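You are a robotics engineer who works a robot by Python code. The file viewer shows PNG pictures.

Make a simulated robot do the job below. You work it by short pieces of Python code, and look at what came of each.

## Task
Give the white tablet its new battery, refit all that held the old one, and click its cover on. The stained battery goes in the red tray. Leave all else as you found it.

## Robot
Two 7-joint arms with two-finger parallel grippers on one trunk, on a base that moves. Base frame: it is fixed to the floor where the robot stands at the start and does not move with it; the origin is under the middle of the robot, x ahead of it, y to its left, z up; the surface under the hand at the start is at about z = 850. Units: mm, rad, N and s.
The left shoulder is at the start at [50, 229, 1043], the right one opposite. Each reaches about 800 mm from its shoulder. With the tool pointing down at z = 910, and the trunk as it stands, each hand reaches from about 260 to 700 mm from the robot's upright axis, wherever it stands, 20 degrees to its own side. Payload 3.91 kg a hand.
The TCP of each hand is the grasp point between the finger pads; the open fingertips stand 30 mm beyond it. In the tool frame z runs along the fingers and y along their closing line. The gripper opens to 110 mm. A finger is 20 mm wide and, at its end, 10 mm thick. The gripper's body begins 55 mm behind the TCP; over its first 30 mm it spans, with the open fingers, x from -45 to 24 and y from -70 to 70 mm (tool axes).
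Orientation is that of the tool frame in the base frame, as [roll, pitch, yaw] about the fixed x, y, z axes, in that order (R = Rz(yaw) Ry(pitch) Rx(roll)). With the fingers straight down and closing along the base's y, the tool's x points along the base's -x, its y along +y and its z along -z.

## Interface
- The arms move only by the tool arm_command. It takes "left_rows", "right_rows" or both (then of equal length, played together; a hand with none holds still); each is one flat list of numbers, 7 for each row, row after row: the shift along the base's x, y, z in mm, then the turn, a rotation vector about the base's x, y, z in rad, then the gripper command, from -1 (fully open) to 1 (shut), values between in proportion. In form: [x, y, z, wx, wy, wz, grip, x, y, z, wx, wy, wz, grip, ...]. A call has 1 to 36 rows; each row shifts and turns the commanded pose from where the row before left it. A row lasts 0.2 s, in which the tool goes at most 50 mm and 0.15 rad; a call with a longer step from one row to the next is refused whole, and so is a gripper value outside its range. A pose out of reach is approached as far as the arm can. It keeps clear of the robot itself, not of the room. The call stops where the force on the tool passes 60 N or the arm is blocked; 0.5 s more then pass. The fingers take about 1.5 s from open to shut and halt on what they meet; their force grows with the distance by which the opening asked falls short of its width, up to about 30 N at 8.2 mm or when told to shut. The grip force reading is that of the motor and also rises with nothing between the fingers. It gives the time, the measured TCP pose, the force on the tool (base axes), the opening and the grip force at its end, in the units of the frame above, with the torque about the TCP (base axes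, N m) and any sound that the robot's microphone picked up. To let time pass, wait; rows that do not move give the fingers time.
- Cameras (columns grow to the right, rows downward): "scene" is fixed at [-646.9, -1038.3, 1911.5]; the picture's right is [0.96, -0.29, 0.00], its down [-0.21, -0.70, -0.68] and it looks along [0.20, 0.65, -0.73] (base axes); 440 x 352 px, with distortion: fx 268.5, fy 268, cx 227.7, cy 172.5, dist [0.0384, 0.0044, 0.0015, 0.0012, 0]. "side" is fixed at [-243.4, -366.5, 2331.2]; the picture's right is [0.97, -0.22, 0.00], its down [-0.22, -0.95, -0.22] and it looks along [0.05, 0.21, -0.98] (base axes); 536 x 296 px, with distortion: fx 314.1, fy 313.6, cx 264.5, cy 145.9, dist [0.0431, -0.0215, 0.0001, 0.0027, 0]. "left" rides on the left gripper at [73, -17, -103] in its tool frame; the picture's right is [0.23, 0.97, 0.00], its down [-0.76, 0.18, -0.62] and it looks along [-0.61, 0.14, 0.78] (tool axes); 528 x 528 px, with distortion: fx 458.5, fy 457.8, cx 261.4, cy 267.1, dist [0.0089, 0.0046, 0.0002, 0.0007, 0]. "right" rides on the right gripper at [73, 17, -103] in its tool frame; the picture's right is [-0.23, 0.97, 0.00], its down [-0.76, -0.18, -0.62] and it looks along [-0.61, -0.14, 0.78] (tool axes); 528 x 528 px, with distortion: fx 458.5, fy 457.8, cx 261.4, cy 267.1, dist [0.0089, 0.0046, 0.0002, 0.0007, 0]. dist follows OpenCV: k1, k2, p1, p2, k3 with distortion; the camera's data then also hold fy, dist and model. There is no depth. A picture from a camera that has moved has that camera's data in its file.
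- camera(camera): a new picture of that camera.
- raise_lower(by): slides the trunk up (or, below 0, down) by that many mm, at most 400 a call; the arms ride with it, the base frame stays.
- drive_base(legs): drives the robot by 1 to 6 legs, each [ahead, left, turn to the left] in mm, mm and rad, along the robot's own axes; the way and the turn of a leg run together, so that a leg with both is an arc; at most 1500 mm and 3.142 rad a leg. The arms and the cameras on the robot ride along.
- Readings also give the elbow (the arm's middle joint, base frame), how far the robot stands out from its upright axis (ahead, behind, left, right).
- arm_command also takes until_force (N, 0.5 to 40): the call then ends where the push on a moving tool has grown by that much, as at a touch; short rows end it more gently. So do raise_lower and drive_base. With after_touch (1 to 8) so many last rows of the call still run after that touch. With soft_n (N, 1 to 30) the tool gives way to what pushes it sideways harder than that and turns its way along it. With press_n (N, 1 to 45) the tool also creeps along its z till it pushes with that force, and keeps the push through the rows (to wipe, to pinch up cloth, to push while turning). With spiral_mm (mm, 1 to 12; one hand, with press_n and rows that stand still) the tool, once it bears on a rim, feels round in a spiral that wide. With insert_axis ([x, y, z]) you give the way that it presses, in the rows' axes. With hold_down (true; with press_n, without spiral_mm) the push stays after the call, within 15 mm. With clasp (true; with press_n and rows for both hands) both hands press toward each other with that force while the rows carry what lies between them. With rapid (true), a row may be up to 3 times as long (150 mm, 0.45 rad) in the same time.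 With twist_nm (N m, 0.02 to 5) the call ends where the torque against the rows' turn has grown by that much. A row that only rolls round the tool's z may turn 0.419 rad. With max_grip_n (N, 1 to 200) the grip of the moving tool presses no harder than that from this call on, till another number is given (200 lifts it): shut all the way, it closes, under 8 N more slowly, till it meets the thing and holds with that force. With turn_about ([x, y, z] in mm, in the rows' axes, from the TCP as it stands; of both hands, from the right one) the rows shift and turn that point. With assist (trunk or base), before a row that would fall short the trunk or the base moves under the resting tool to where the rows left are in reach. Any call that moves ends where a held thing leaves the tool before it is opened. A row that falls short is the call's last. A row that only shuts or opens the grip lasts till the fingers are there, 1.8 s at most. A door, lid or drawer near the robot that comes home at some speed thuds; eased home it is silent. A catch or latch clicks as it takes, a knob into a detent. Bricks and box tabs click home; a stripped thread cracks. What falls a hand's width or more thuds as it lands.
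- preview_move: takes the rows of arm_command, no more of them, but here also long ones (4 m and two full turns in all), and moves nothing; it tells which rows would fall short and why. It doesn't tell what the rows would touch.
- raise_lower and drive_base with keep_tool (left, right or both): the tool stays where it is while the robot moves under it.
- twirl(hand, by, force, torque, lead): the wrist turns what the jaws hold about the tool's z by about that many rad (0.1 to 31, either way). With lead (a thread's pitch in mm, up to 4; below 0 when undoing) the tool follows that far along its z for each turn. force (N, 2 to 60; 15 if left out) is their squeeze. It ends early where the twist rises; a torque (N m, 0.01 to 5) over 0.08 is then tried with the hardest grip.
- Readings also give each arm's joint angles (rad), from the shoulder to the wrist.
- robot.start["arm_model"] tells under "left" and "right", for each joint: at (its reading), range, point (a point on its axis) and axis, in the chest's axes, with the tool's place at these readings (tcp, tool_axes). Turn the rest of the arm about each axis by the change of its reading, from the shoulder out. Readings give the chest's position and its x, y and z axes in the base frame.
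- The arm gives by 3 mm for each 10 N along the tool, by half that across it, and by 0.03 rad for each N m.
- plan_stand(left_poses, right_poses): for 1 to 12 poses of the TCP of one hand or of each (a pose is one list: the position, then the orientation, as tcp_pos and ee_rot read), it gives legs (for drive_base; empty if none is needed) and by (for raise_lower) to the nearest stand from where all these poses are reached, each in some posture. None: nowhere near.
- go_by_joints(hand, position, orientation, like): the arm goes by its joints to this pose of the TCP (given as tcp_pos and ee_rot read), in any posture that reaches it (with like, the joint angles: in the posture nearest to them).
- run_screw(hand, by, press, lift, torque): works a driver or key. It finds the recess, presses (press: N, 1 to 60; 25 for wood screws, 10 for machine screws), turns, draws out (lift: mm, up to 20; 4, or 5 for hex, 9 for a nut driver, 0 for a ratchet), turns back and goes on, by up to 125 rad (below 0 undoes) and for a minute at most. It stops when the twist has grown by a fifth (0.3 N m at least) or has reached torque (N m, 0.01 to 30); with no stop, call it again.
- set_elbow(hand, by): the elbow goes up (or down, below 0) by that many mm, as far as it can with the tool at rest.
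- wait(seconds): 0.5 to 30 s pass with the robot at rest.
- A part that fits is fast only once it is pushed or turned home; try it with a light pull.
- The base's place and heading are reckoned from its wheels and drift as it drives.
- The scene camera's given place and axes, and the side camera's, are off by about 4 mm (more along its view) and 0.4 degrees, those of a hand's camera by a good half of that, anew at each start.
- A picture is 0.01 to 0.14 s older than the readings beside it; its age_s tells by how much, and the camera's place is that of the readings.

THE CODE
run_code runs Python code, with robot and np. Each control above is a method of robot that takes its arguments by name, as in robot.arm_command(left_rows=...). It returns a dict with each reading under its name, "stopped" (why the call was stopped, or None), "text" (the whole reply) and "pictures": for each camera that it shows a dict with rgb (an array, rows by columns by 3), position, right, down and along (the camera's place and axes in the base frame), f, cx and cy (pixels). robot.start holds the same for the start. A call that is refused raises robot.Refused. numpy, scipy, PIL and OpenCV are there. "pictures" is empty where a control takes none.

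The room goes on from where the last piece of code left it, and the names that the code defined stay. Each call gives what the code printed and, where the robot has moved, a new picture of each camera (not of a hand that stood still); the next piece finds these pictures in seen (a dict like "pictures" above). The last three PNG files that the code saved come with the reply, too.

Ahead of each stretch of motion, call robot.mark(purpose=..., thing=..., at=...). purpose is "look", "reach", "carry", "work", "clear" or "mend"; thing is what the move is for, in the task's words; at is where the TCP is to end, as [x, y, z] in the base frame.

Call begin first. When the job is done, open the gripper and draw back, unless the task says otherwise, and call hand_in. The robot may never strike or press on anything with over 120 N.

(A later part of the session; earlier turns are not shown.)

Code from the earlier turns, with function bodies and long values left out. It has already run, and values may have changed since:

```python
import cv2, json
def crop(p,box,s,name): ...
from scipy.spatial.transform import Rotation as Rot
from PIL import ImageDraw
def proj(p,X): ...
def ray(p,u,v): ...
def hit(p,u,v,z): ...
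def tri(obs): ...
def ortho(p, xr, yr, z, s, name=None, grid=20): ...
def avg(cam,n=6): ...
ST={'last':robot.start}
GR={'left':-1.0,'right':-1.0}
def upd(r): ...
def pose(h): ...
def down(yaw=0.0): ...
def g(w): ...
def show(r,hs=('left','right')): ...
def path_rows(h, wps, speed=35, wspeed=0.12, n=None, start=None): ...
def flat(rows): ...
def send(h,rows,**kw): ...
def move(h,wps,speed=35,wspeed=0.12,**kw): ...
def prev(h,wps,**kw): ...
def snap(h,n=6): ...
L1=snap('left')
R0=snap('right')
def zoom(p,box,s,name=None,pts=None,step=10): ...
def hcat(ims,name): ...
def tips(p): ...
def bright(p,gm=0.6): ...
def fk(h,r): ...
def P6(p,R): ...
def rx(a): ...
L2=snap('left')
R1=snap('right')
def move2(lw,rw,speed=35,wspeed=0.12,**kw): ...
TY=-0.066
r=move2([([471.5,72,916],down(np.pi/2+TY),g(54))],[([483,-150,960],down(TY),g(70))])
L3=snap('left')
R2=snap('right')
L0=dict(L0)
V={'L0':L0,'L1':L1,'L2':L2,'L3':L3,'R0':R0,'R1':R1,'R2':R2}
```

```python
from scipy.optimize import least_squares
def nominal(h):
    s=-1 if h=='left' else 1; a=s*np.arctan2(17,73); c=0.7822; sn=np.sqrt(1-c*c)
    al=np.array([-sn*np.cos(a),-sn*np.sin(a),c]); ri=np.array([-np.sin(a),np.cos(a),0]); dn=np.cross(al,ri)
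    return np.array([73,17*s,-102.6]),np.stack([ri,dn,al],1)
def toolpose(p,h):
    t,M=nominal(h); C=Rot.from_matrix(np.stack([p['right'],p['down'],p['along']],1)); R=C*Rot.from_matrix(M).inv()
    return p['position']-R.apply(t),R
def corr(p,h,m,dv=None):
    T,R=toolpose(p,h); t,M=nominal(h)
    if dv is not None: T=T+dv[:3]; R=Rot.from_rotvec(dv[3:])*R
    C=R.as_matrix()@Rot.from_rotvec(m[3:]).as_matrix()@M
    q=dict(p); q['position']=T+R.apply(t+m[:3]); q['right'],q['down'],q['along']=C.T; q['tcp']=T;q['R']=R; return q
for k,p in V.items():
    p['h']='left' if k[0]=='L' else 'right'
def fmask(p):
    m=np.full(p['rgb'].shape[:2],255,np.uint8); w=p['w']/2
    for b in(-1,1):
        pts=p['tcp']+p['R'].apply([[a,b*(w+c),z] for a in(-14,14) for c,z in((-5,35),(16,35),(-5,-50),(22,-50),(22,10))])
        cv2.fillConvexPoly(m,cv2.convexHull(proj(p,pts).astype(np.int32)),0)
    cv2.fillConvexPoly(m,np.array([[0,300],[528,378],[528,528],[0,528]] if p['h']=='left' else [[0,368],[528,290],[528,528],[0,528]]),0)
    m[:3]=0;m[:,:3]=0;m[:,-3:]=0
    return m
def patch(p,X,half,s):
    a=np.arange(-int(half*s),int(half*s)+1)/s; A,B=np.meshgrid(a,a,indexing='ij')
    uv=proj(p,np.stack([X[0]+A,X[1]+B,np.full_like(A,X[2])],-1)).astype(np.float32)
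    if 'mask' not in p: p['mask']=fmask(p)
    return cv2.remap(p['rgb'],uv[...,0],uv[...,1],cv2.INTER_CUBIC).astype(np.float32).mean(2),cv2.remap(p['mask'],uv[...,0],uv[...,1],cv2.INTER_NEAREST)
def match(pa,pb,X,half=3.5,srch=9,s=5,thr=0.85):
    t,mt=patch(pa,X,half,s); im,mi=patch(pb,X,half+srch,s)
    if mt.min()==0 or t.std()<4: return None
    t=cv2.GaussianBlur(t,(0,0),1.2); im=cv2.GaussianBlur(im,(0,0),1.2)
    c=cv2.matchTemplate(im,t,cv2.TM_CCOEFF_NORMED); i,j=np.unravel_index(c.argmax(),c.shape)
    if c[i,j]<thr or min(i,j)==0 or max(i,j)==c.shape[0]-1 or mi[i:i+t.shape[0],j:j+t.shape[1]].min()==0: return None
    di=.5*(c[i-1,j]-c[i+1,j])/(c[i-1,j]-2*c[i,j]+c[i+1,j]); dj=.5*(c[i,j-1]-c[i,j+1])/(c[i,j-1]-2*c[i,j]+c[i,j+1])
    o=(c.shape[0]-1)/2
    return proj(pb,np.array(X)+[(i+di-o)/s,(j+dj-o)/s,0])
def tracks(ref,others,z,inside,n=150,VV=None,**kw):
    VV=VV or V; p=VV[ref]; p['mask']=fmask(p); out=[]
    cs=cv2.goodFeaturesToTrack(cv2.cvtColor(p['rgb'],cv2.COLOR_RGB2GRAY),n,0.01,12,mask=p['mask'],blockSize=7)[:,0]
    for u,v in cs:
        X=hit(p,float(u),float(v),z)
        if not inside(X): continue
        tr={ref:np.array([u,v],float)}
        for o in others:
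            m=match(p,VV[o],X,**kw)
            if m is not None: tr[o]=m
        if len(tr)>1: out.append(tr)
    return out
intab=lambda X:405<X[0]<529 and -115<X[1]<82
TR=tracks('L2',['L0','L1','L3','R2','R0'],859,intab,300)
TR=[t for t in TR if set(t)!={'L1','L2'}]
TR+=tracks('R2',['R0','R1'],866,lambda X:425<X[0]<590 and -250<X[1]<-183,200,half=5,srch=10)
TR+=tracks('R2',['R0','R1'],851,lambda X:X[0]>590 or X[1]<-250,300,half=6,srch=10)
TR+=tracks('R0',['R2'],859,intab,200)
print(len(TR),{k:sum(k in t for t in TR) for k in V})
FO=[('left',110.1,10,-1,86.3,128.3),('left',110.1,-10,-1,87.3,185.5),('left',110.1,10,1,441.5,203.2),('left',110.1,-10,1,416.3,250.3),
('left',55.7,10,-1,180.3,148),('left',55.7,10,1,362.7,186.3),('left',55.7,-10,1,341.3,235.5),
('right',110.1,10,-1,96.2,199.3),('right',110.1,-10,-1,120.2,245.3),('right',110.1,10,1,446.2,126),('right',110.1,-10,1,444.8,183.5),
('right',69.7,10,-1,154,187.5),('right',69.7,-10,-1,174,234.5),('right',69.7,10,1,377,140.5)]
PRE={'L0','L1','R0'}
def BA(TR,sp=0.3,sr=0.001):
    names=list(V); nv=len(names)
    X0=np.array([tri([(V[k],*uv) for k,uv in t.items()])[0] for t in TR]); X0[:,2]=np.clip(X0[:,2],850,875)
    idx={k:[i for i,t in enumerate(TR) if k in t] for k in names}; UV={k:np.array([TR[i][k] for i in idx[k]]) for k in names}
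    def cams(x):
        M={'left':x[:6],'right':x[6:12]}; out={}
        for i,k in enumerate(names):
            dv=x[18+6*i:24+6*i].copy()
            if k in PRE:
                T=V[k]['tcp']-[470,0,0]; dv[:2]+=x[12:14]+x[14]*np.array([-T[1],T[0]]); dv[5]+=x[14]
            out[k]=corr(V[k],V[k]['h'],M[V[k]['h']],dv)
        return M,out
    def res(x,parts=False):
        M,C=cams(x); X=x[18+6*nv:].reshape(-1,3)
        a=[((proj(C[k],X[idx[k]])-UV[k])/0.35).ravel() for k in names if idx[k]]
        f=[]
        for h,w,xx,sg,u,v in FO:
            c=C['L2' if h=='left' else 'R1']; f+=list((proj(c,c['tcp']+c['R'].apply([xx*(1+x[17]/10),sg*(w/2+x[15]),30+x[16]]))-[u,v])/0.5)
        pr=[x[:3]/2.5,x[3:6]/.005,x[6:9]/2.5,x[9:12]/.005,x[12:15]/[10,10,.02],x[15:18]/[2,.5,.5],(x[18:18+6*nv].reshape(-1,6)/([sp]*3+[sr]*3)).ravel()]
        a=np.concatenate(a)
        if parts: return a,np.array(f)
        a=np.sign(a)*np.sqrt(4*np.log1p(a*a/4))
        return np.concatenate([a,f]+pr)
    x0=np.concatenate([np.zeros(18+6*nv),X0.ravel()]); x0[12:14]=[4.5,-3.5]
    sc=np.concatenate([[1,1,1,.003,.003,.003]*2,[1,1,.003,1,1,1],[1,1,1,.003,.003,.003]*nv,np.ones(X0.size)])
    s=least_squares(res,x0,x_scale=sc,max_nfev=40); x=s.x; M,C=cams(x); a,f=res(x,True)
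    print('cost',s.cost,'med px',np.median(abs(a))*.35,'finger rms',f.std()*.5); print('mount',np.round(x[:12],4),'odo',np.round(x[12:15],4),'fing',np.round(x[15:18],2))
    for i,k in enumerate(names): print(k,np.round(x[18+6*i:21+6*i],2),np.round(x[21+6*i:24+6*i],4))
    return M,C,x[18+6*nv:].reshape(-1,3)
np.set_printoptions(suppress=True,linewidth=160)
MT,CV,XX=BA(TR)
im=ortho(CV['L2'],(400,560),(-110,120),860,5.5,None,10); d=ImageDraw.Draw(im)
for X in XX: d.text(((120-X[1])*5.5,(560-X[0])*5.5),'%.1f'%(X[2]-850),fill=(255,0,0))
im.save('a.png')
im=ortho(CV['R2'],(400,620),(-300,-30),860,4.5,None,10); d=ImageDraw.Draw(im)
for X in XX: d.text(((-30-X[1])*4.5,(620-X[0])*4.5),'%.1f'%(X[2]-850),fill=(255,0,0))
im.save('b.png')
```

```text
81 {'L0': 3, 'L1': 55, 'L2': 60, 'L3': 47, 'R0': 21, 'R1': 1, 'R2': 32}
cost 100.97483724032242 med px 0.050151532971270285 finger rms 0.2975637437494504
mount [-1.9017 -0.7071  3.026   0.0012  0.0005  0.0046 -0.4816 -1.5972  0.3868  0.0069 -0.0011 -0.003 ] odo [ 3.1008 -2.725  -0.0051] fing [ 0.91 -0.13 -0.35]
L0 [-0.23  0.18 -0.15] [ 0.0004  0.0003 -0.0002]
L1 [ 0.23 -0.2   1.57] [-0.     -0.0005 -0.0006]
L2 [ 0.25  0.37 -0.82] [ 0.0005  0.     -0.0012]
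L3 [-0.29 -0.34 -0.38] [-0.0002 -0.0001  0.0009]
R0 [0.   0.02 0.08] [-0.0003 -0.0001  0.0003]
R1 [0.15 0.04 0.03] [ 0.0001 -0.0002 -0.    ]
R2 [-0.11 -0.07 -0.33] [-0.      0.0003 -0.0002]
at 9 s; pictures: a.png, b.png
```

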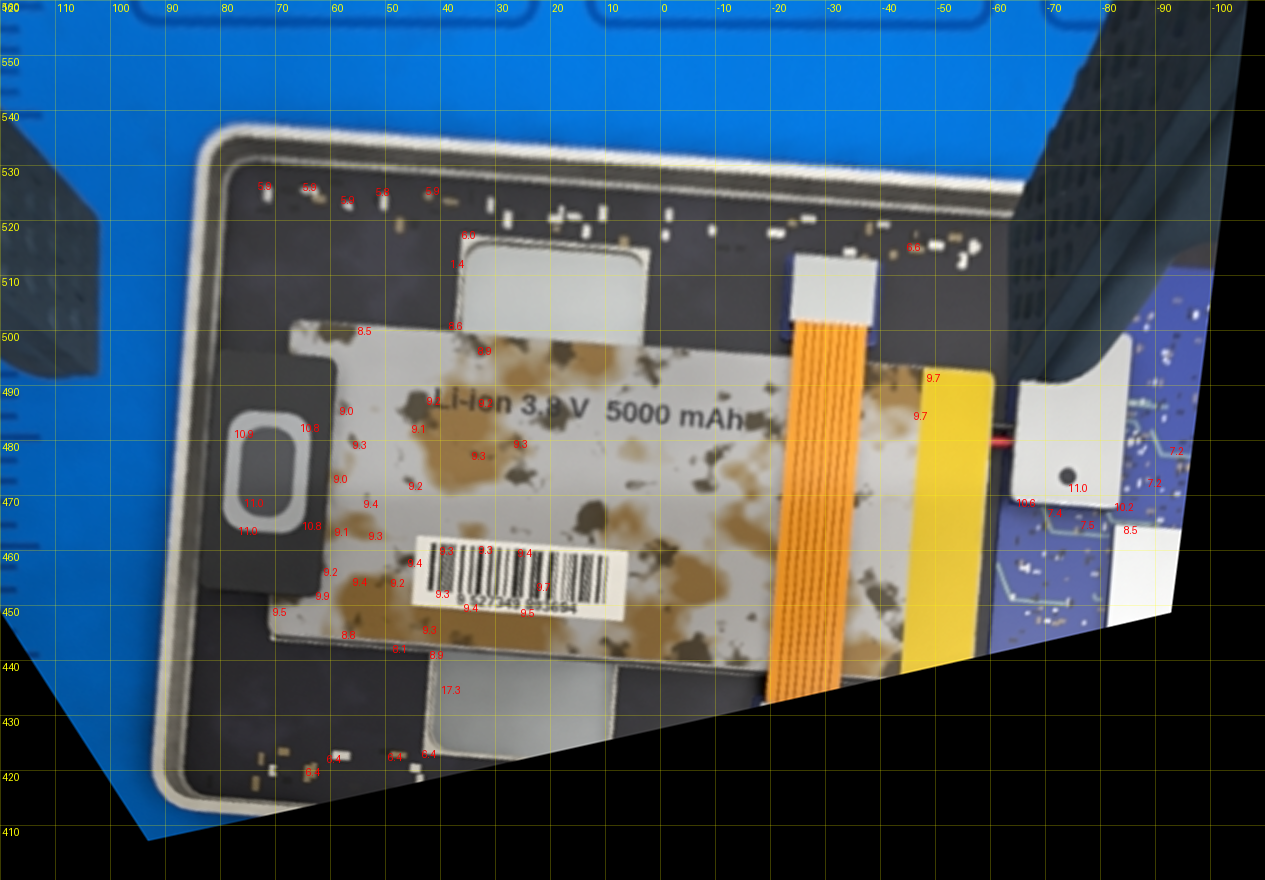

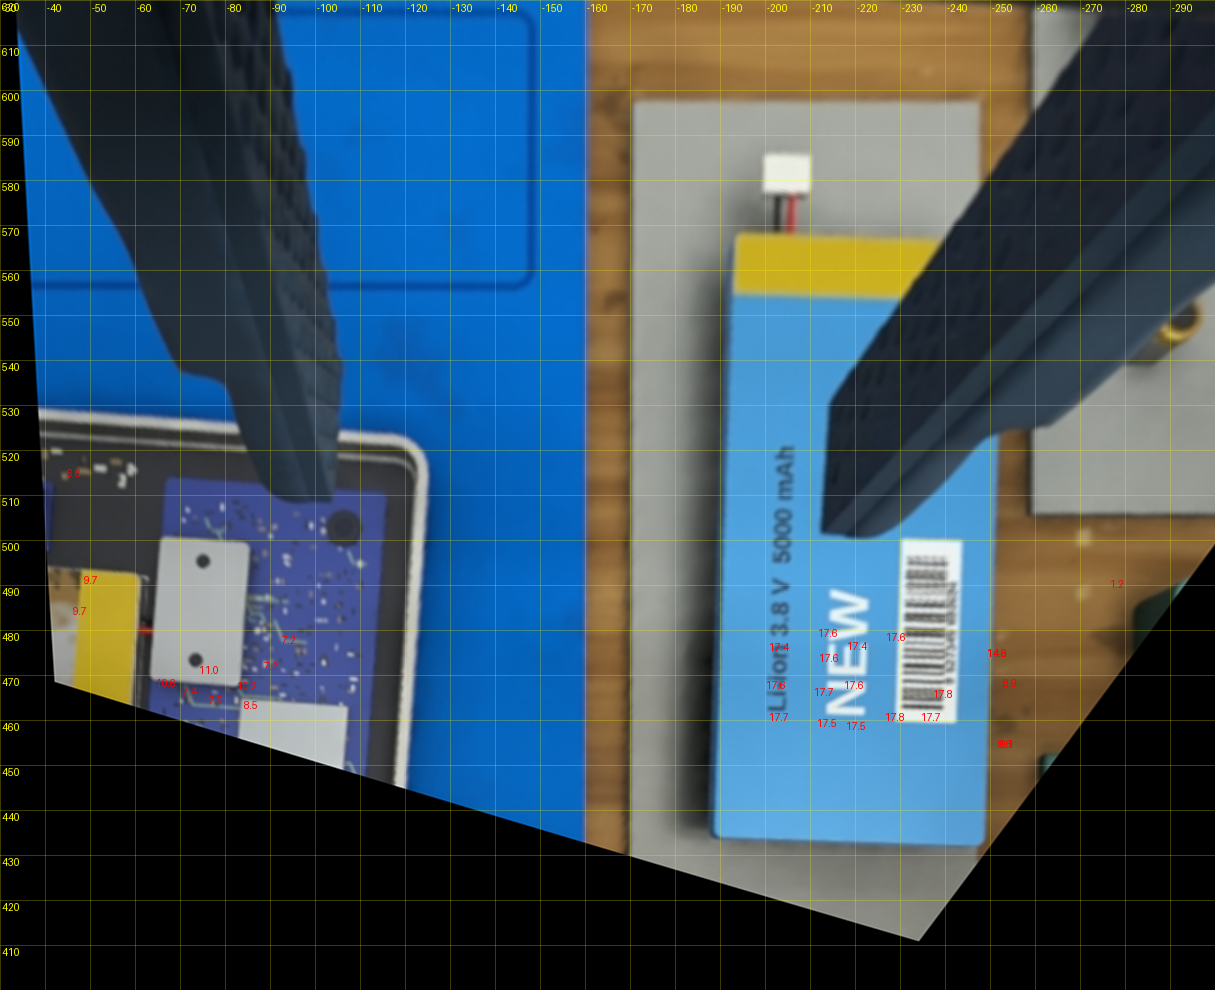

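```python
_tp=toolpose
def toolpose(p,h):
    T,R=_tp(p,h); return (T+p['tcp'])/2,Rot.concatenate([R,p['R']]).mean()
MT,CV,XX=BA(TR,0.55,0.0012)
def sel(f): 
    a=np.array([X for X in XX if f(X)]); return np.round(np.median(a[:,2]),2),len(a)
print('frame',sel(lambda X:(X[0]>521 or X[0]<425) and X[1]>30),'bat',sel(lambda X:447<X[0]<495 and 15<X[1]<56),'spk',sel(lambda X:460<X[0]<490 and 68<X[1]<80),'new',sel(lambda X:-240<X[1]<-190))
def fortho(p,O,yaw,ur,vr,z,s,name=None,grid=10):
    q=dict(p); Ri=Rot.from_euler('z',-yaw); q['position']=Ri.apply(p['position']-[O[0],O[1],0])
    for k in('right','down','along'): q[k]=Ri.apply(p[k])
    return ortho(q,ur,vr,z,s,name,grid)
TO=np.array([467.,-17.])
def TW(u,v,z): return np.array([TO[0],TO[1],0])+Rot.from_euler('z',TY).apply([u,v,z])
def WT(X): return Rot.from_euler('z',-TY).apply(np.array(X)-[TO[0],TO[1],0])
def prof(p,A,B,wid=2,n=None,top=4):
    A=np.array(A,float);B=np.array(B,float);L=np.linalg.norm(B-A);n=int(L*20);e=(B-A)/L;o=np.cross(e,[0,0,1])
    t=np.linspace(0,L,n); pts=A+t[:,None,None]*e+np.linspace(-wid,wid,15)[None,:,None]*o
    uv=proj(p,pts).astype(np.float32); I=cv2.remap(p['rgb'].astype(np.float32),uv[...,0],uv[...,1],cv2.INTER_CUBIC).mean(1)
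    from scipy.ndimage import gaussian_filter1d; from scipy.signal import find_peaks
    G=gaussian_filter1d(I,3,axis=0,order=1)*20; m=np.linalg.norm(G,axis=1); pk,_=find_peaks(m,height=8)
    pk=sorted(sorted(pk,key=lambda i:-m[i])[:top]); return [(t[i],int(m[i]*np.sign(G[i].sum()))) for i in pk]
def pu(p,u0,u1,v,z,W=None,**k): W=W or TW; return [(round(float(u0+t),2),m) for t,m in prof(p,W(u0,v,z),W(u1,v,z),**k)]
def pv(p,u,v0,v1,z,W=None,**k): W=W or TW; return [(round(float(v0+t),2),m) for t,m in prof(p,W(u,v0,z),W(u,v1,z),**k)]
for z in (861,863):
    print(z,'far',pu(CV['L2'],52,66,70,z),pu(CV['L3'],52,66,70,z))
    print(z,'near',pu(CV['L2'],-64,-52,95,z),pu(CV['L3'],-66,-52,80,z))
    print(z,'left',pv(CV['L2'],0,94,108,z),pv(CV['L3'],0,94,108,z))
    print(z,'far2',pu(CV['L2'],52,66,-40,z),pu(CV['R2'],52,66,-40,z),'right',pv(CV['R2'],10,-110,-96,z))
```

```text
cost 76.97302734123107 med px 0.03477936892802802 finger rms 0.2557793312888907
mount [-1.9159 -0.4701  3.0264  0.0034  0.0004  0.0041 -0.3423 -1.9831  0.339   0.0047 -0.0019 -0.0038] odo [ 2.9836 -2.5965 -0.0039] fing [ 0.9  -0.13 -0.36]
L0 [-0.14  0.13 -0.1 ] [ 0.0001  0.0001 -0.    ]
L1 [ 0.22 -0.12  1.06] [-0.     -0.0002 -0.0003]
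L2 [-0.06 -0.06 -0.47] [ 0.      0.0002 -0.0007]
L3 [-0.22  0.02 -0.24] [ 0.     -0.0001  0.0006]
R0 [-0.08 -0.02  0.14] [-0.0004 -0.0001  0.0003]
R1 [0.16 0.15 0.03] [ 0.0001 -0.0001 -0.    ]
R2 [ 0.11 -0.11 -0.42] [ 0.0002  0.     -0.0003]
frame (np.float64(856.52), 9) bat (np.float64(859.89), 19) spk (np.float64(861.44), 3) new (np.float64(867.0), 14)
861 far [(56.82, 182), (58.02, -150), (61.28, 210), (63.54, -196)] [(58.62, 253), (59.63, -179), (61.13, 317), (63.24, -341)]
861 near [(-63.8, 64), (-61.29, 315), (-59.18, -230), (-58.28, -175)] [(-61.82, 242), (-59.65, -259), (-57.19, 156), (-56.18, -206)]
861 left [(95.81, -216), (99.39, 85), (102.86, 243), (105.13, -234)] [(95.81, -226), (99.34, 89), (103.01, 219), (105.18, -225)]
861 far2 [(56.18, 198), (57.34, -171), (60.61, 278), (62.88, -222)] [(56.68, 107), (57.94, -108), (60.46, 188), (62.83, -156)] right [(-104.68, 206), (-102.17, -245), (-100.57, 14), (-96.25, 39)]
863 far [(55.51, 187), (56.72, -155), (59.93, 212), (62.19, -197)] [(58.07, 248), (59.03, -177), (60.53, 320), (62.64, -341)]
863 near [(-63.6, -10), (-61.34, 316), (-59.23, -234), (-58.33, -133)] [(-60.81, 241), (-58.7, -261), (-56.23, 155), (-55.22, -208)]
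863 left [(94.86, -219), (98.43, 88), (101.86, 248), (104.12, -239)] [(94.76, -228), (98.23, 92), (101.86, 220), (104.02, -230)]
863 far2 [(54.87, 205), (55.98, -169), (59.3, 278), (61.47, -219)] [(55.63, 108), (56.88, -106), (59.35, 190), (61.72, -158)] right [(-104.83, 205), (-102.32, -244), (-100.77, 14), (-96.25, 58)]
at 9 s; pictures: none, as the robot has not moved
```

```python
TO=TW(0.35,0,0)[:2]; TY=-0.072
print('far',pu(CV['L2'],52,66,80,861.8),pu(CV['L2'],52,66,-40,861.8))
for k in('L2','L3'):
    p=CV[k]
    print(k,'spk u',pu(p,-30,30,81,861.4,wid=1),'v',pv(p,-16,70,106,861.4,top=5),pv(p,16,70,106,861.4,top=5))
    print(k,'ring',pu(p,-14,14,89,861.4,wid=1),pv(p,0,80,99,861.4,wid=1))
    print(k,'bat u',pu(p,-34,-24,68,859.9,top=3),pu(p,24,34,68,859.9,top=2),'v',pv(p,-26,82,92,859.9,wid=1,top=2),pv(p,26,82,92,859.9,wid=1,top=2))
p=CV['L2']
print('bat',pu(p,-32,-24,-36,859.9,top=2),pu(p,24,34,-36,859.9,top=2),pv(p,-20,-50,-34,859.9),pv(p,24,-46,-34,859.9))
print('flex',pv(p,-20,-22,2,861.2,top=8),pv(p,43,-22,2,861.4),pu(p,30,53,-10,861.4))
print('notch',pv(p,38,15,62,856.5,top=6),pu(p,30,54,38,856.5),pu(p,-54,-30,48,856.5))
p=CV['R2']; print('plate',pu(p,-2,42,-50,861.4,wid=1),pv(p,25,-70,-42,861.4),pv(p,12,-70,-42,861.4))
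fortho(bright(CV['L2'],.7),TO,TY,(-68,68),(-90,110),860,6,'a.png')
```

```text
far [(55.53, 167), (56.73, -141), (60.01, 207), (62.22, -184)] [(55.58, 202), (56.68, -169), (60.01, 277), (62.17, -218)]
L2 spk u [(-29.25, 227), (-23.79, -129), (21.54, 228), (27.75, -137)] v [(76.86, -132), (99.24, 99), (100.19, -29), (102.75, 213), (104.95, -231)] [(76.81, -193), (99.14, 79), (100.14, -55), (102.6, 245), (104.9, -217)]
L2 ring [(-10.94, 226), (-8.18, -172), (8.03, 155), (10.74, -210)] [(80.7, 220), (83.27, -178), (93.07, 173), (95.63, -210)]
L2 bat u [(-30.21, 156), (-29.05, 176), (-28.44, -124)] [(28.49, -230), (29.66, 17)] v [(86.6, -237), (87.61, 16)] [(82.25, 57), (86.39, -196)]
L3 spk u [(-28.3, 263), (-22.99, -116), (21.84, 209), (29.0, -188)] v [(71.9, 22), (76.81, -130), (99.14, 76), (102.8, 228), (105.0, -241)] [(75.31, -34), (76.76, -220), (99.14, 75), (102.75, 265), (104.9, -242)]
L3 ring [(-10.89, 254), (-8.18, -182), (8.03, 182), (10.79, -247)] [(80.7, 268), (83.22, -183), (93.12, 201), (95.58, -216)]
L3 bat u [(-29.66, -11), (-28.9, 199), (-28.24, -85)] [(29.0, -251), (29.76, 22)] v [(86.55, -224), (87.51, 11)] [(82.25, 66), (86.39, -225)]
bat [(-26.13, 253), (-25.62, 253)] [(28.47, -246), (29.43, 26)] [(-48.64, 25), (-45.17, -187), (-44.52, 69), (-42.35, 259)] [(-45.4, -26), (-44.79, 40), (-42.54, 278)]
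flex [(-16.49, -109), (-15.89, 112), (-14.99, -115), (-14.33, 112), (-13.53, -105), (-12.88, 102), (-7.37, -98), (-5.06, -109)] [(-20.55, 36), (-19.29, 276), (-4.26, -271), (-2.91, -25)] [(34.21, 150), (45.08, 10), (46.39, -267), (47.54, 17)]
notch [(21.36, -17), (22.41, 282), (23.31, -13), (56.14, -69), (56.69, 16), (57.45, -214)] [(46.63, -190), (47.54, 170), (48.39, -215), (52.4, 150)] [(-50.94, 67), (-50.49, 69), (-48.38, 372), (-47.62, -131)]
plate [(3.91, -33), (4.81, 192), (36.44, -157), (37.54, 25)] [(-66.49, 194), (-46.76, -232), (-43.35, 181), (-42.55, -75)] [(-66.59, 193), (-57.88, -60), (-46.71, -255), (-43.25, 197)]
at 9 s; pictures: a.png
```

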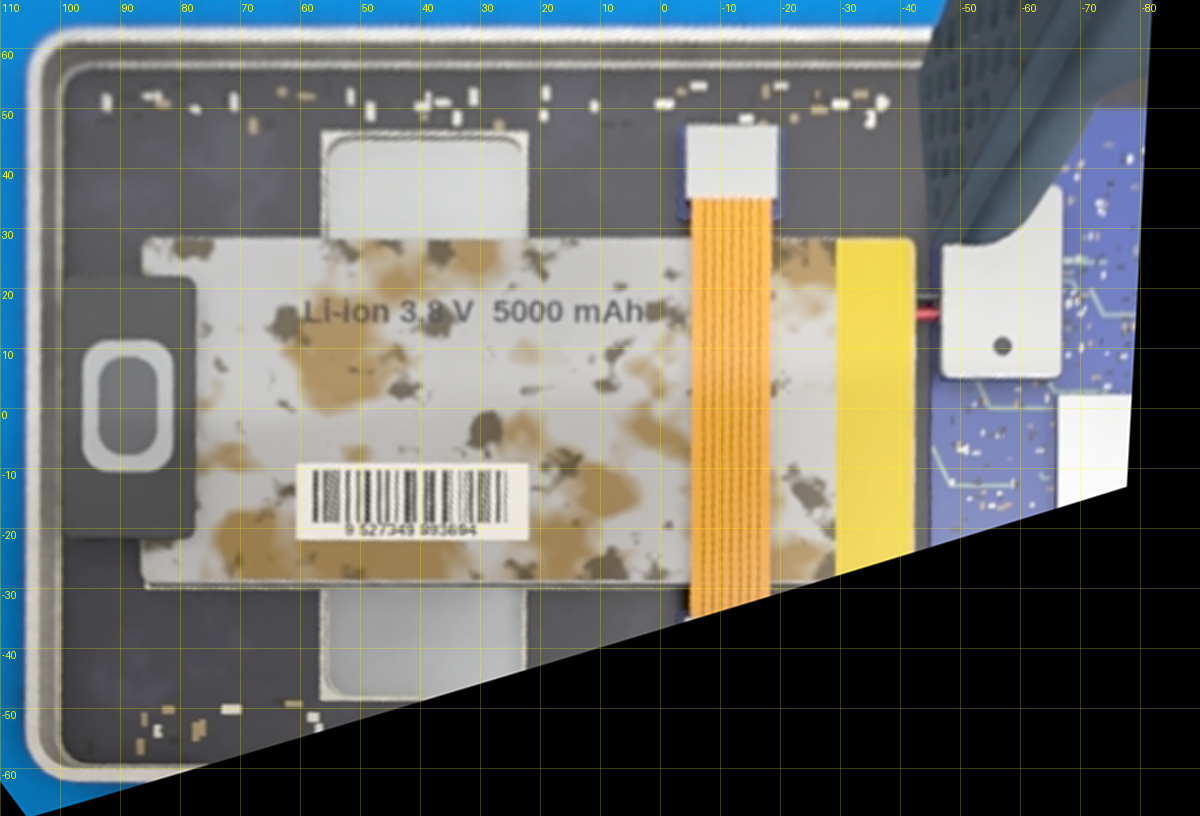

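```python
ZF=856.5; ZB=859.9
print('pcb',sel(lambda X:460<X[0]<482 and -100<X[1]<-86))
ZP=857.6
MAP=[]
def addmap(p,z,inside,tag,n=400):
    p['mask']=fmask(p)
    cs=cv2.goodFeaturesToTrack(cv2.cvtColor(p['rgb'],cv2.COLOR_RGB2GRAY),n,0.005,10,mask=p['mask'],blockSize=7)[:,0]; c=0
    for u,v in cs:
        X=hit(p,float(u),float(v),z)
        if inside(*WT(X)[:2]): MAP.append((p,X,tag)); c+=1
    return c
fr=lambda u,v: 48<abs(u)<55.5 and -42<v<95 and not(-24<v<1 and abs(u)<52)
pcb=lambda u,v: 7<u<48 and -95<v<-73
for k in('L2','L3','R2'):
    print(k,addmap(CV[k],ZF,fr,'f'),addmap(CV[k],ZB,lambda u,v:abs(u)<24 and 2<v<72,'b',150),addmap(CV[k],ZP,pcb,'p'))
OFF={'left':None,'right':None}
def look(h,tags='fp',srch=4,n=6):
    p=snap(h,n); p['h']=h; c=corr(p,h,MT[h]); c['mask']=fmask(c); obs=[]
    for q,X,tag in MAP:
        if tag in tags:
            m=match(q,c,X,half=3,srch=srch,thr=0.85)
            if m is not None: obs.append((X,m))
    if len(obs)>=4:
        X=np.array([o[0] for o in obs]);UV=np.array([o[1] for o in obs])
        def res(x):
            a=((proj(corr(p,h,MT[h],x),X)-UV)/0.6).ravel(); return np.concatenate([np.sign(a)*np.sqrt(2*np.log1p(a*a/2)),x/[1.5,1.5,.6,.001,.001,.005]])
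        x0=np.zeros(6); x0[:2]=np.median([a[:2]-hit(c,*b,a[2])[:2] for a,b in obs],0)
        x=least_squares(res,x0,x_scale=[1,1,1,.003,.003,.003]).x; c=corr(p,h,MT[h],x)
        print('loc n',len(obs),'med px %.2f'%np.median(np.linalg.norm(proj(c,X)-UV,axis=1)),'d',np.round(x[:3],2),np.round(x[3:],4))
    else: print('no loc',len(obs))
    OFF[h]=(ST['last']['clock'],c['tcp'],c['R'])
    tip=c['tcp']+c['R'].apply([0,0,30]); c['tip']=tip
    print(h,'tip',np.round(tip,2),'tab',np.round(WT(tip),2),'rot',np.round((Rot.from_euler('z',-TY)*c['R']).as_euler('xyz'),4),'w',c['w'])
    return c
def pose(h):
    r=ST['last']
    if OFF[h] is not None and OFF[h][0]==r['clock']: return OFF[h][1].copy(),OFF[h][2]
    return np.array(r[h+'_tcp_pos'],float),Rot.from_euler('xyz',r[h+'_ee_rot'])
def rz(a): return Rot.from_euler('z',a)
def ry(a): return Rot.from_euler('y',a)
def tcp(tip,R): return np.array(tip,float)-R.apply([0,0,30])
c=look('left','fpb')
RS=rz(TY)*rx(-0.175)*down(np.pi/2); print(RS.apply([0,0,1]),RS.apply([1,0,0]))
T=tcp(TW(0,89.3,865),RS)
robot.mark(purpose='reach',thing='speaker that holds the stained battery',at=list(tcp(TW(0,89.3,859.5),RS)))
r=move('left',[(T,RS,g(49))],speed=10,wspeed=0.06)
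L4=look('left','fpb')
zoom(bright(L4),(140,60,400,260),4.5,'a.png',tips(L4))
```

```text
pcb (np.float64(857.86), 2)
L2 21 40 3
L3 22 47 0
R2 2 0 15
loc n 81 med px 0.10 d [-0.22  0.03 -0.26] [-0.     -0.0001  0.0005]
left tip [470.3   70.98 885.1 ] tab [ -3.39  87.99 885.1 ] rot [ 3.1406 -0.0019 -1.5653] w 55.7
[-0.01252496 -0.17365704 -0.98472654] [-0.07083907 -0.98217523  0.17410814]
t 10.7 stopped None
left [474.2, 75.7, 895.7] [3.14, -0.175, -1.642] F [-0.3, 0.8, 0.0] T [0.01, 0.01, 0.0] w 49.6 gf 0.1
  > left joints allow a turn about the tool's z of: [2.618, -3.316]
loc n 76 med px 0.14 d [-0.5   0.67 -0.08] [ 0.      0.0001 -0.0016]
left tip [474.    71.27 865.26] tab [  0.28  88.54 865.26] rot [ 3.1407 -0.176  -1.5709] w 49.6
at 11 s; pictures: scene, left, side, a.png
```

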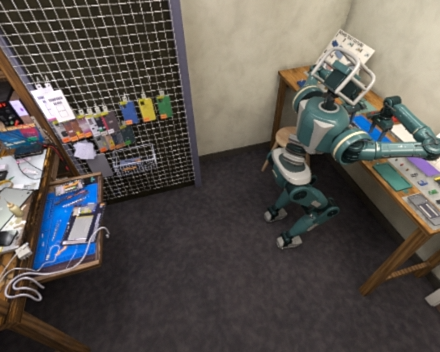

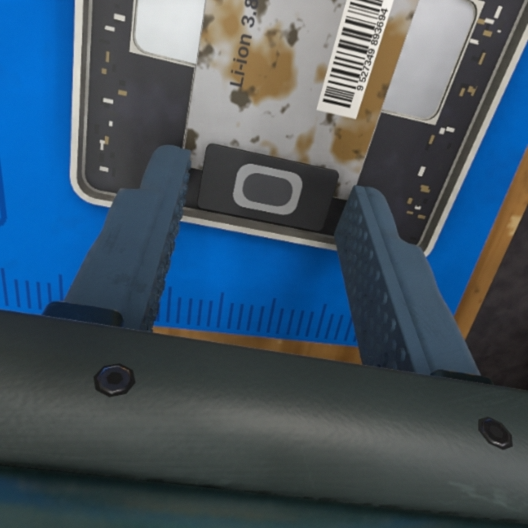

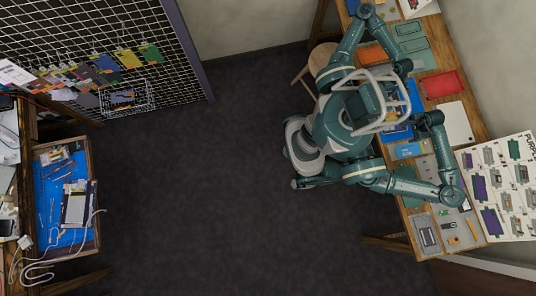

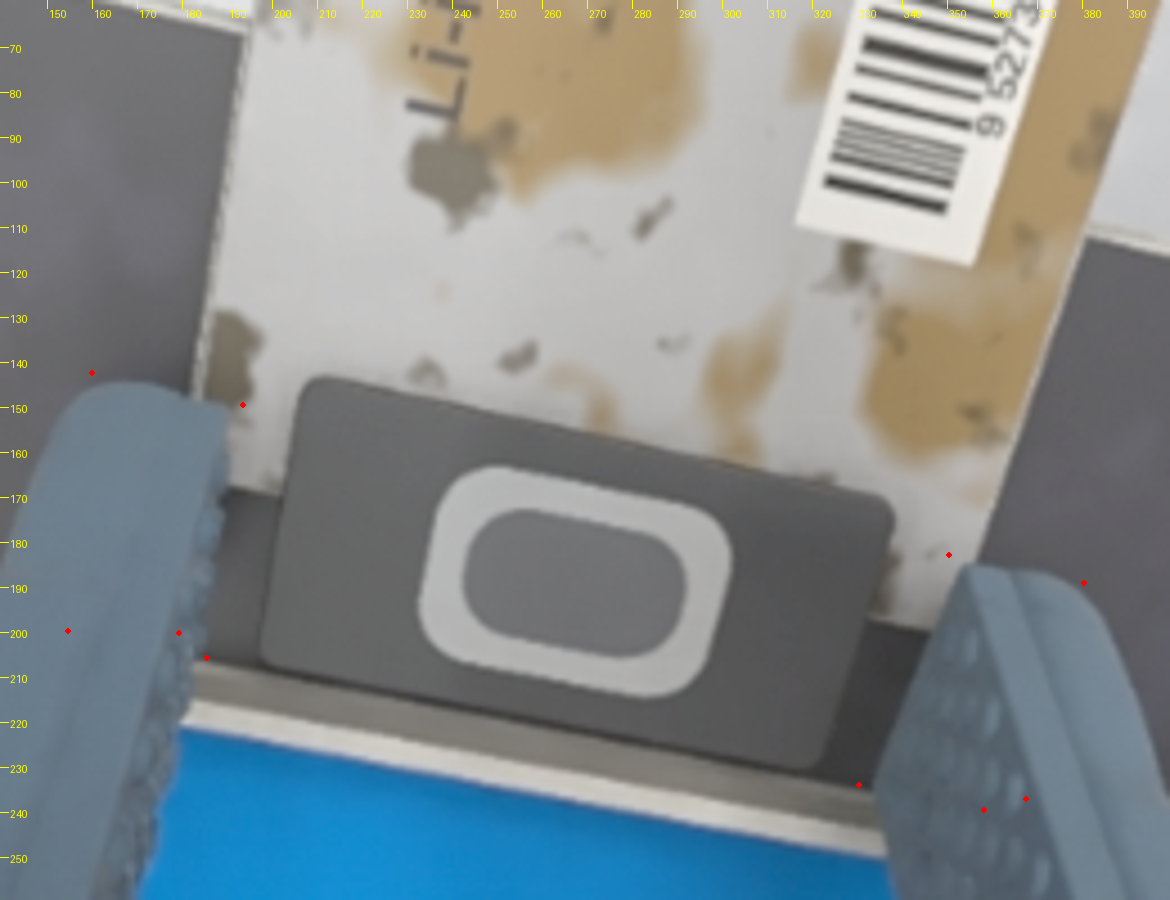

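```python
def line(h,d,step=1.0,grip=None,tail=0,w=(0,0,0),**kw):
    d=np.array(d,float); n=max(1,int(np.ceil(np.linalg.norm(d)/step))); gg=GR[h] if grip is None else grip
    rows=[list(d/n)+list(np.array(w)/n)+[gg]]*n+[[0]*6+[gg]]*tail
    r=send(h,rows,**kw); show(r,(h,)); return r
r=line('left',TW(0,89.3,858.3)-L4['tip'],0.9,until_force=2.5)
L5=look('left','fpb')
zoom(bright(L5),(140,60,400,260),4.5,'a.png')
```

```text
t 12.7 stopped None
left [474.3, 78.5, 888.1] [3.14, -0.175, -1.64] F [0.7, 0.3, 0.3] T [-0.01, 0.03, 0.02] w 49.6 gf 0.2
  > left joints allow a turn about the tool's z of: [2.618, -3.316]
loc n 79 med px 0.15 d [-0.09 -0.01  0.09] [ 0.0001 -0.0001 -0.0017]
left tip [473.89  73.3  858.37] tab [  0.03  90.56 858.37] rot [ 3.1406 -0.1762 -1.5704] w 49.6
at 13 s; pictures: scene, left, side, a.png
```

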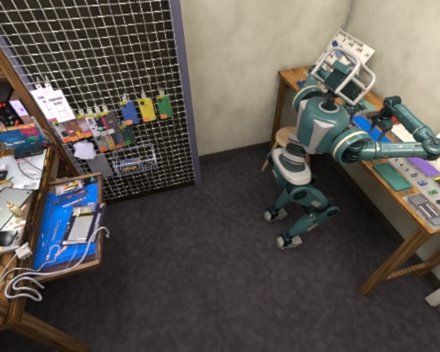

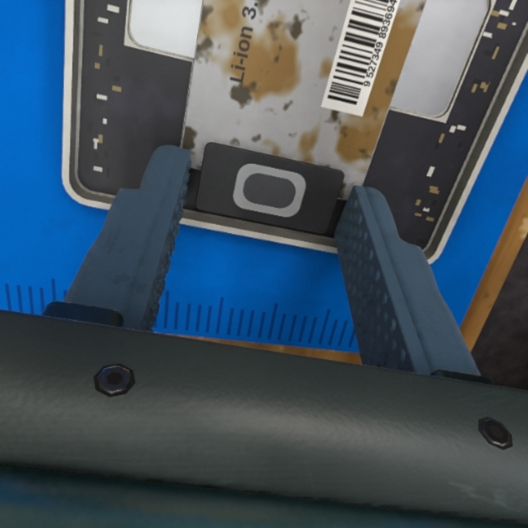

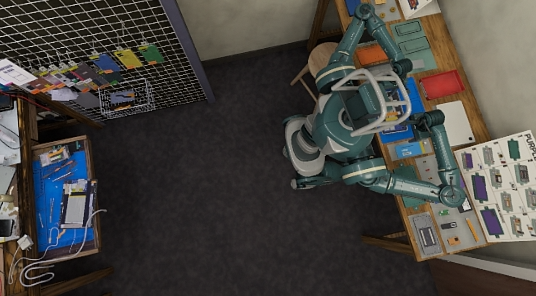

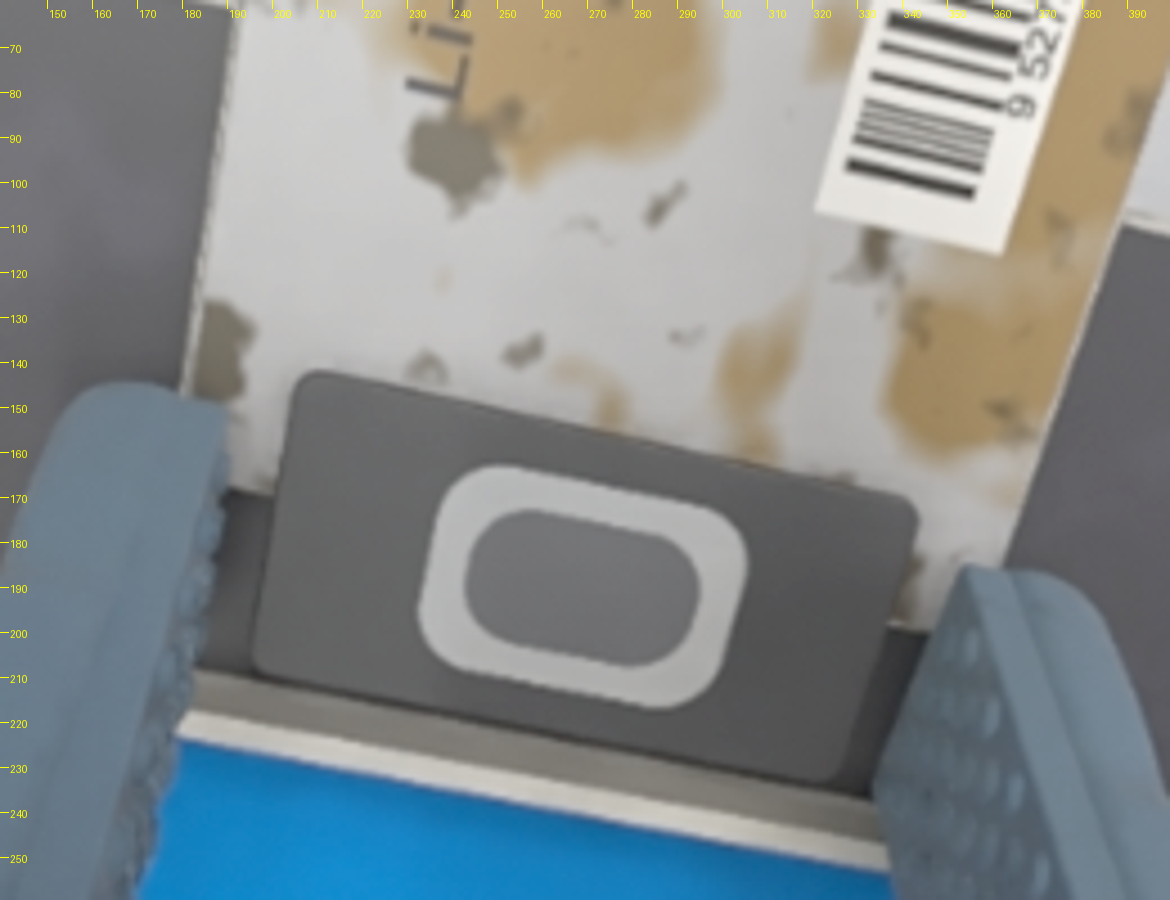

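```python
r=line('left',[0,-0.6,-2.8],0.5,until_force=2.0)
L5=look('left','fpb')
zoom(bright(L5),(140,60,400,260),4.5,'a.png')
```

```text
t 14.0 stopped stopped in row 4 (left hand): the force on the tool changed by as much as was asked; the commanded pose now lies on the row's line, as far along as the tool got
left [474.3, 78.6, 887.6] [3.14, -0.175, -1.64] F [0.1, 0.4, -0.7] T [-0.03, 0.03, -0.02] w 49.6 gf 0.0
  > left joints allow a turn about the tool's z of: [2.618, -3.316]
  > stopped in row 4 (left hand): the force on the tool changed by as much as was asked; the commanded pose now lies on the row's line, as far along as the tool got
loc n 78 med px 0.15 d [-0.11 -0.    0.04] [ 0.0001 -0.0001 -0.0017]
left tip [473.85  73.41 857.82] tab [ -0.02  90.66 857.82] rot [ 3.1405 -0.1762 -1.5703] w 49.6
at 14 s; pictures: scene, side, a.png
```

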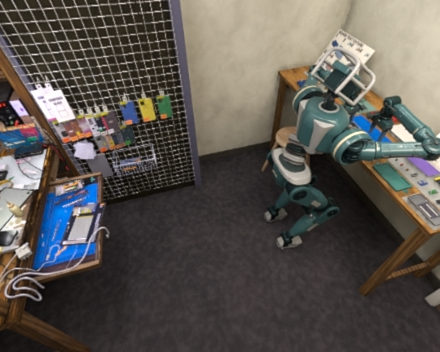

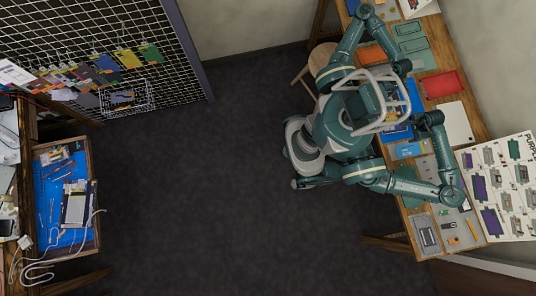

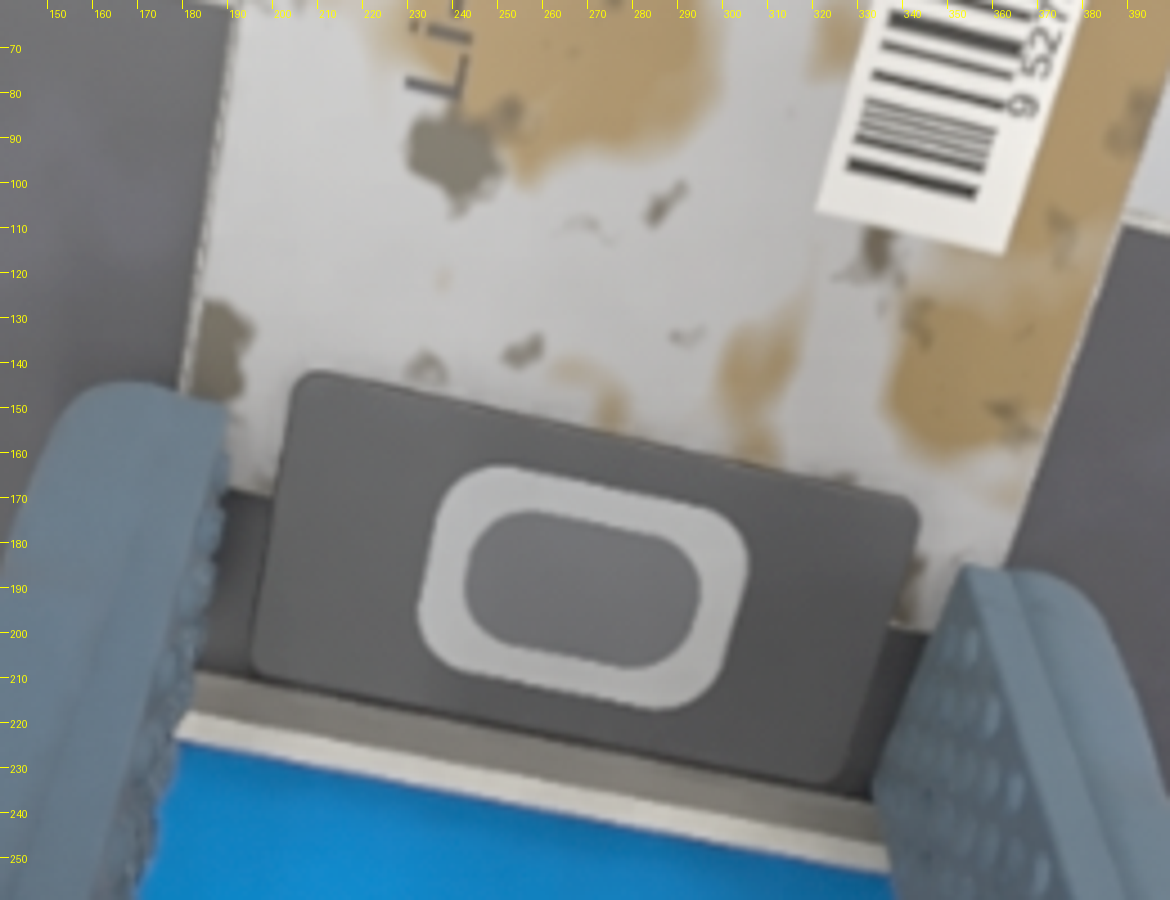

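```python
def grip(h,gg,tail=0,**kw):
    r=send(h,[[0]*6+[gg]]*(1+tail),**kw); show(r,(h,)); return r
robot.mark(purpose='work',thing='speaker: grip it and pull it off its seat',at=list(L5['tcp']+[0,0,4]))
r=grip('left',1.0,max_grip_n=20)
L6=look('left','fpb')
r=line('left',[0,0,4],0.8,tail=2)
L7=look('left','fpb')
hcat([zoom(bright(L6),(170,110,380,260),3),zoom(bright(L7),(170,110,380,260),3)],'a.png')
```

```text
t 14.8 stopped None
left [474.2, 78.6, 887.6] [3.14, -0.175, -1.64] F [0.8, -0.2, -0.8] T [-0.02, -0.02, -0.02] w 43.1 gf 17.4
  > left joints allow a turn about the tool's z of: [2.618, -3.316]
loc n 80 med px 0.16 d [-0.17 -0.    0.07] [ 0.0001 -0.     -0.0016]
left tip [473.72  73.43 857.86] tab [ -0.15  90.68 857.86] rot [ 3.1402 -0.1761 -1.5703] w 43.1
t 16.3 stopped None
left [473.3, 78.6, 892.2] [3.14, -0.175, -1.64] F [-0.6, -0.2, -0.3] T [-0.03, -0.01, -0.01] w 43.1 gf 17.1
  > left joints allow a turn about the tool's z of: [2.618, -3.316]
  > heard: pop
loc n 81 med px 0.14 d [ 0.08 -0.22 -0.21] [ 0.      0.0001 -0.0031]
left tip [473.73  73.39 862.13] tab [ -0.14  90.64 862.13] rot [ 3.1402 -0.1751 -1.5706] w 43.1
at 16 s; pictures: scene, left, side, a.png
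```

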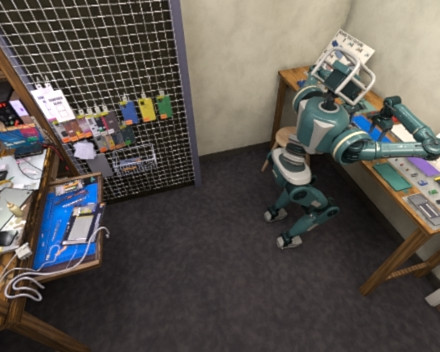

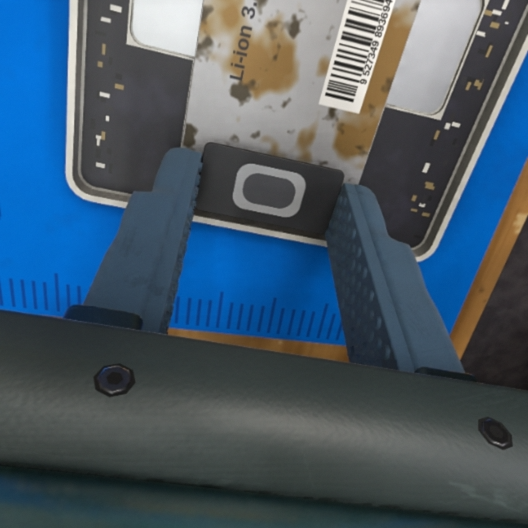

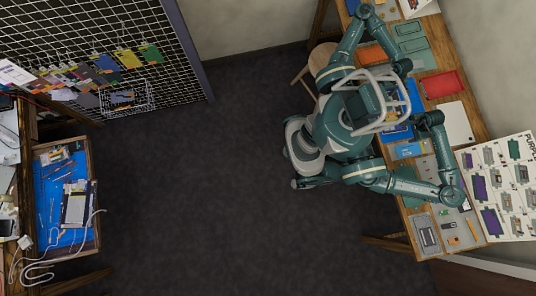

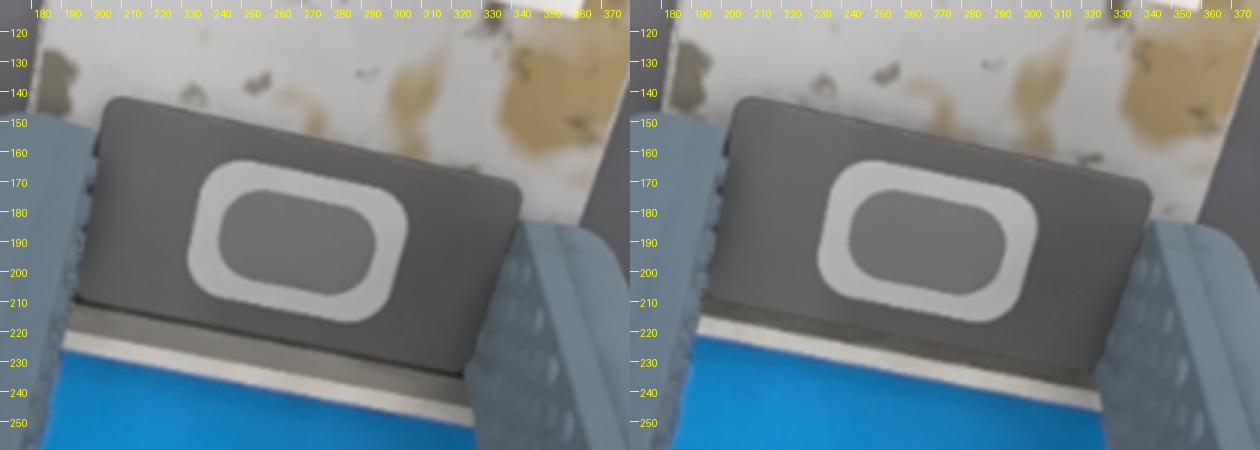

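```python
RP=down(-np.pi/2+TY)
SPK_SET=np.array([588,62,860.])
robot.mark(purpose='carry',thing='speaker, to the mat (right hand goes to the plug plate)',at=list(tcp(SPK_SET-[0,0,6],RS)))
t0=L7['tip']
r=move2([(tcp(t0+[0,0,10],RS),RS),(tcp(t0+[20,-2,20],RS),RS),(tcp(SPK_SET+[-15,0,18],RS),RS),(tcp(SPK_SET,RS),RS)],
        [(tcp(TW(20.6,-58,880),RP),RP,g(38)),(tcp(TW(20.6,-54.7,866),RP),RP,g(38))],speed=18,wspeed=0.13)
L8=look('left'); R3=look('right','fpb')
zoom(bright(R3),(120,40,400,260),4.2,'a.png')
fortho(bright(R3,.7),TO,TY,(-68,68),(-110,10),858,7,'b.png')
```

```text
t 19.8 stopped None
left [590.3, 66.5, 889.0] [3.14, -0.175, -1.642] F [0.7, 0.3, -0.9] T [-0.01, 0.0, 0.01] w 43.1 gf 17.3
right [482.1, -72.5, 896.0] [-3.138, 0.002, 1.498] F [0.0, 0.4, 0.8] T [-0.01, -0.01, 0.01] w 38.7 gf 0.0
  > left joints allow a turn about the tool's z of: [2.443, -3.491]
  > right joints allow a turn about the tool's z of: [3.665, -3.142]
loc n 5 med px 0.14 d [-1.08 -0.13  0.09] [-0.      0.      0.0001]
left tip [587.71  61.54 859.33] tab [114.4   87.02 859.33] rot [ 3.1403 -0.1751 -1.569 ] w 43.1
loc n 15 med px 0.14 d [ 0.15 -0.79  0.48] [-0.0001  0.     -0.    ]
right tip [482.25 -73.81 866.78] tab [ 18.95 -55.56 866.78] rot [-3.1383  0.0021  1.5693] w 38.7
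at 20 s; pictures: scene, right, left, side, a.png, b.png
```

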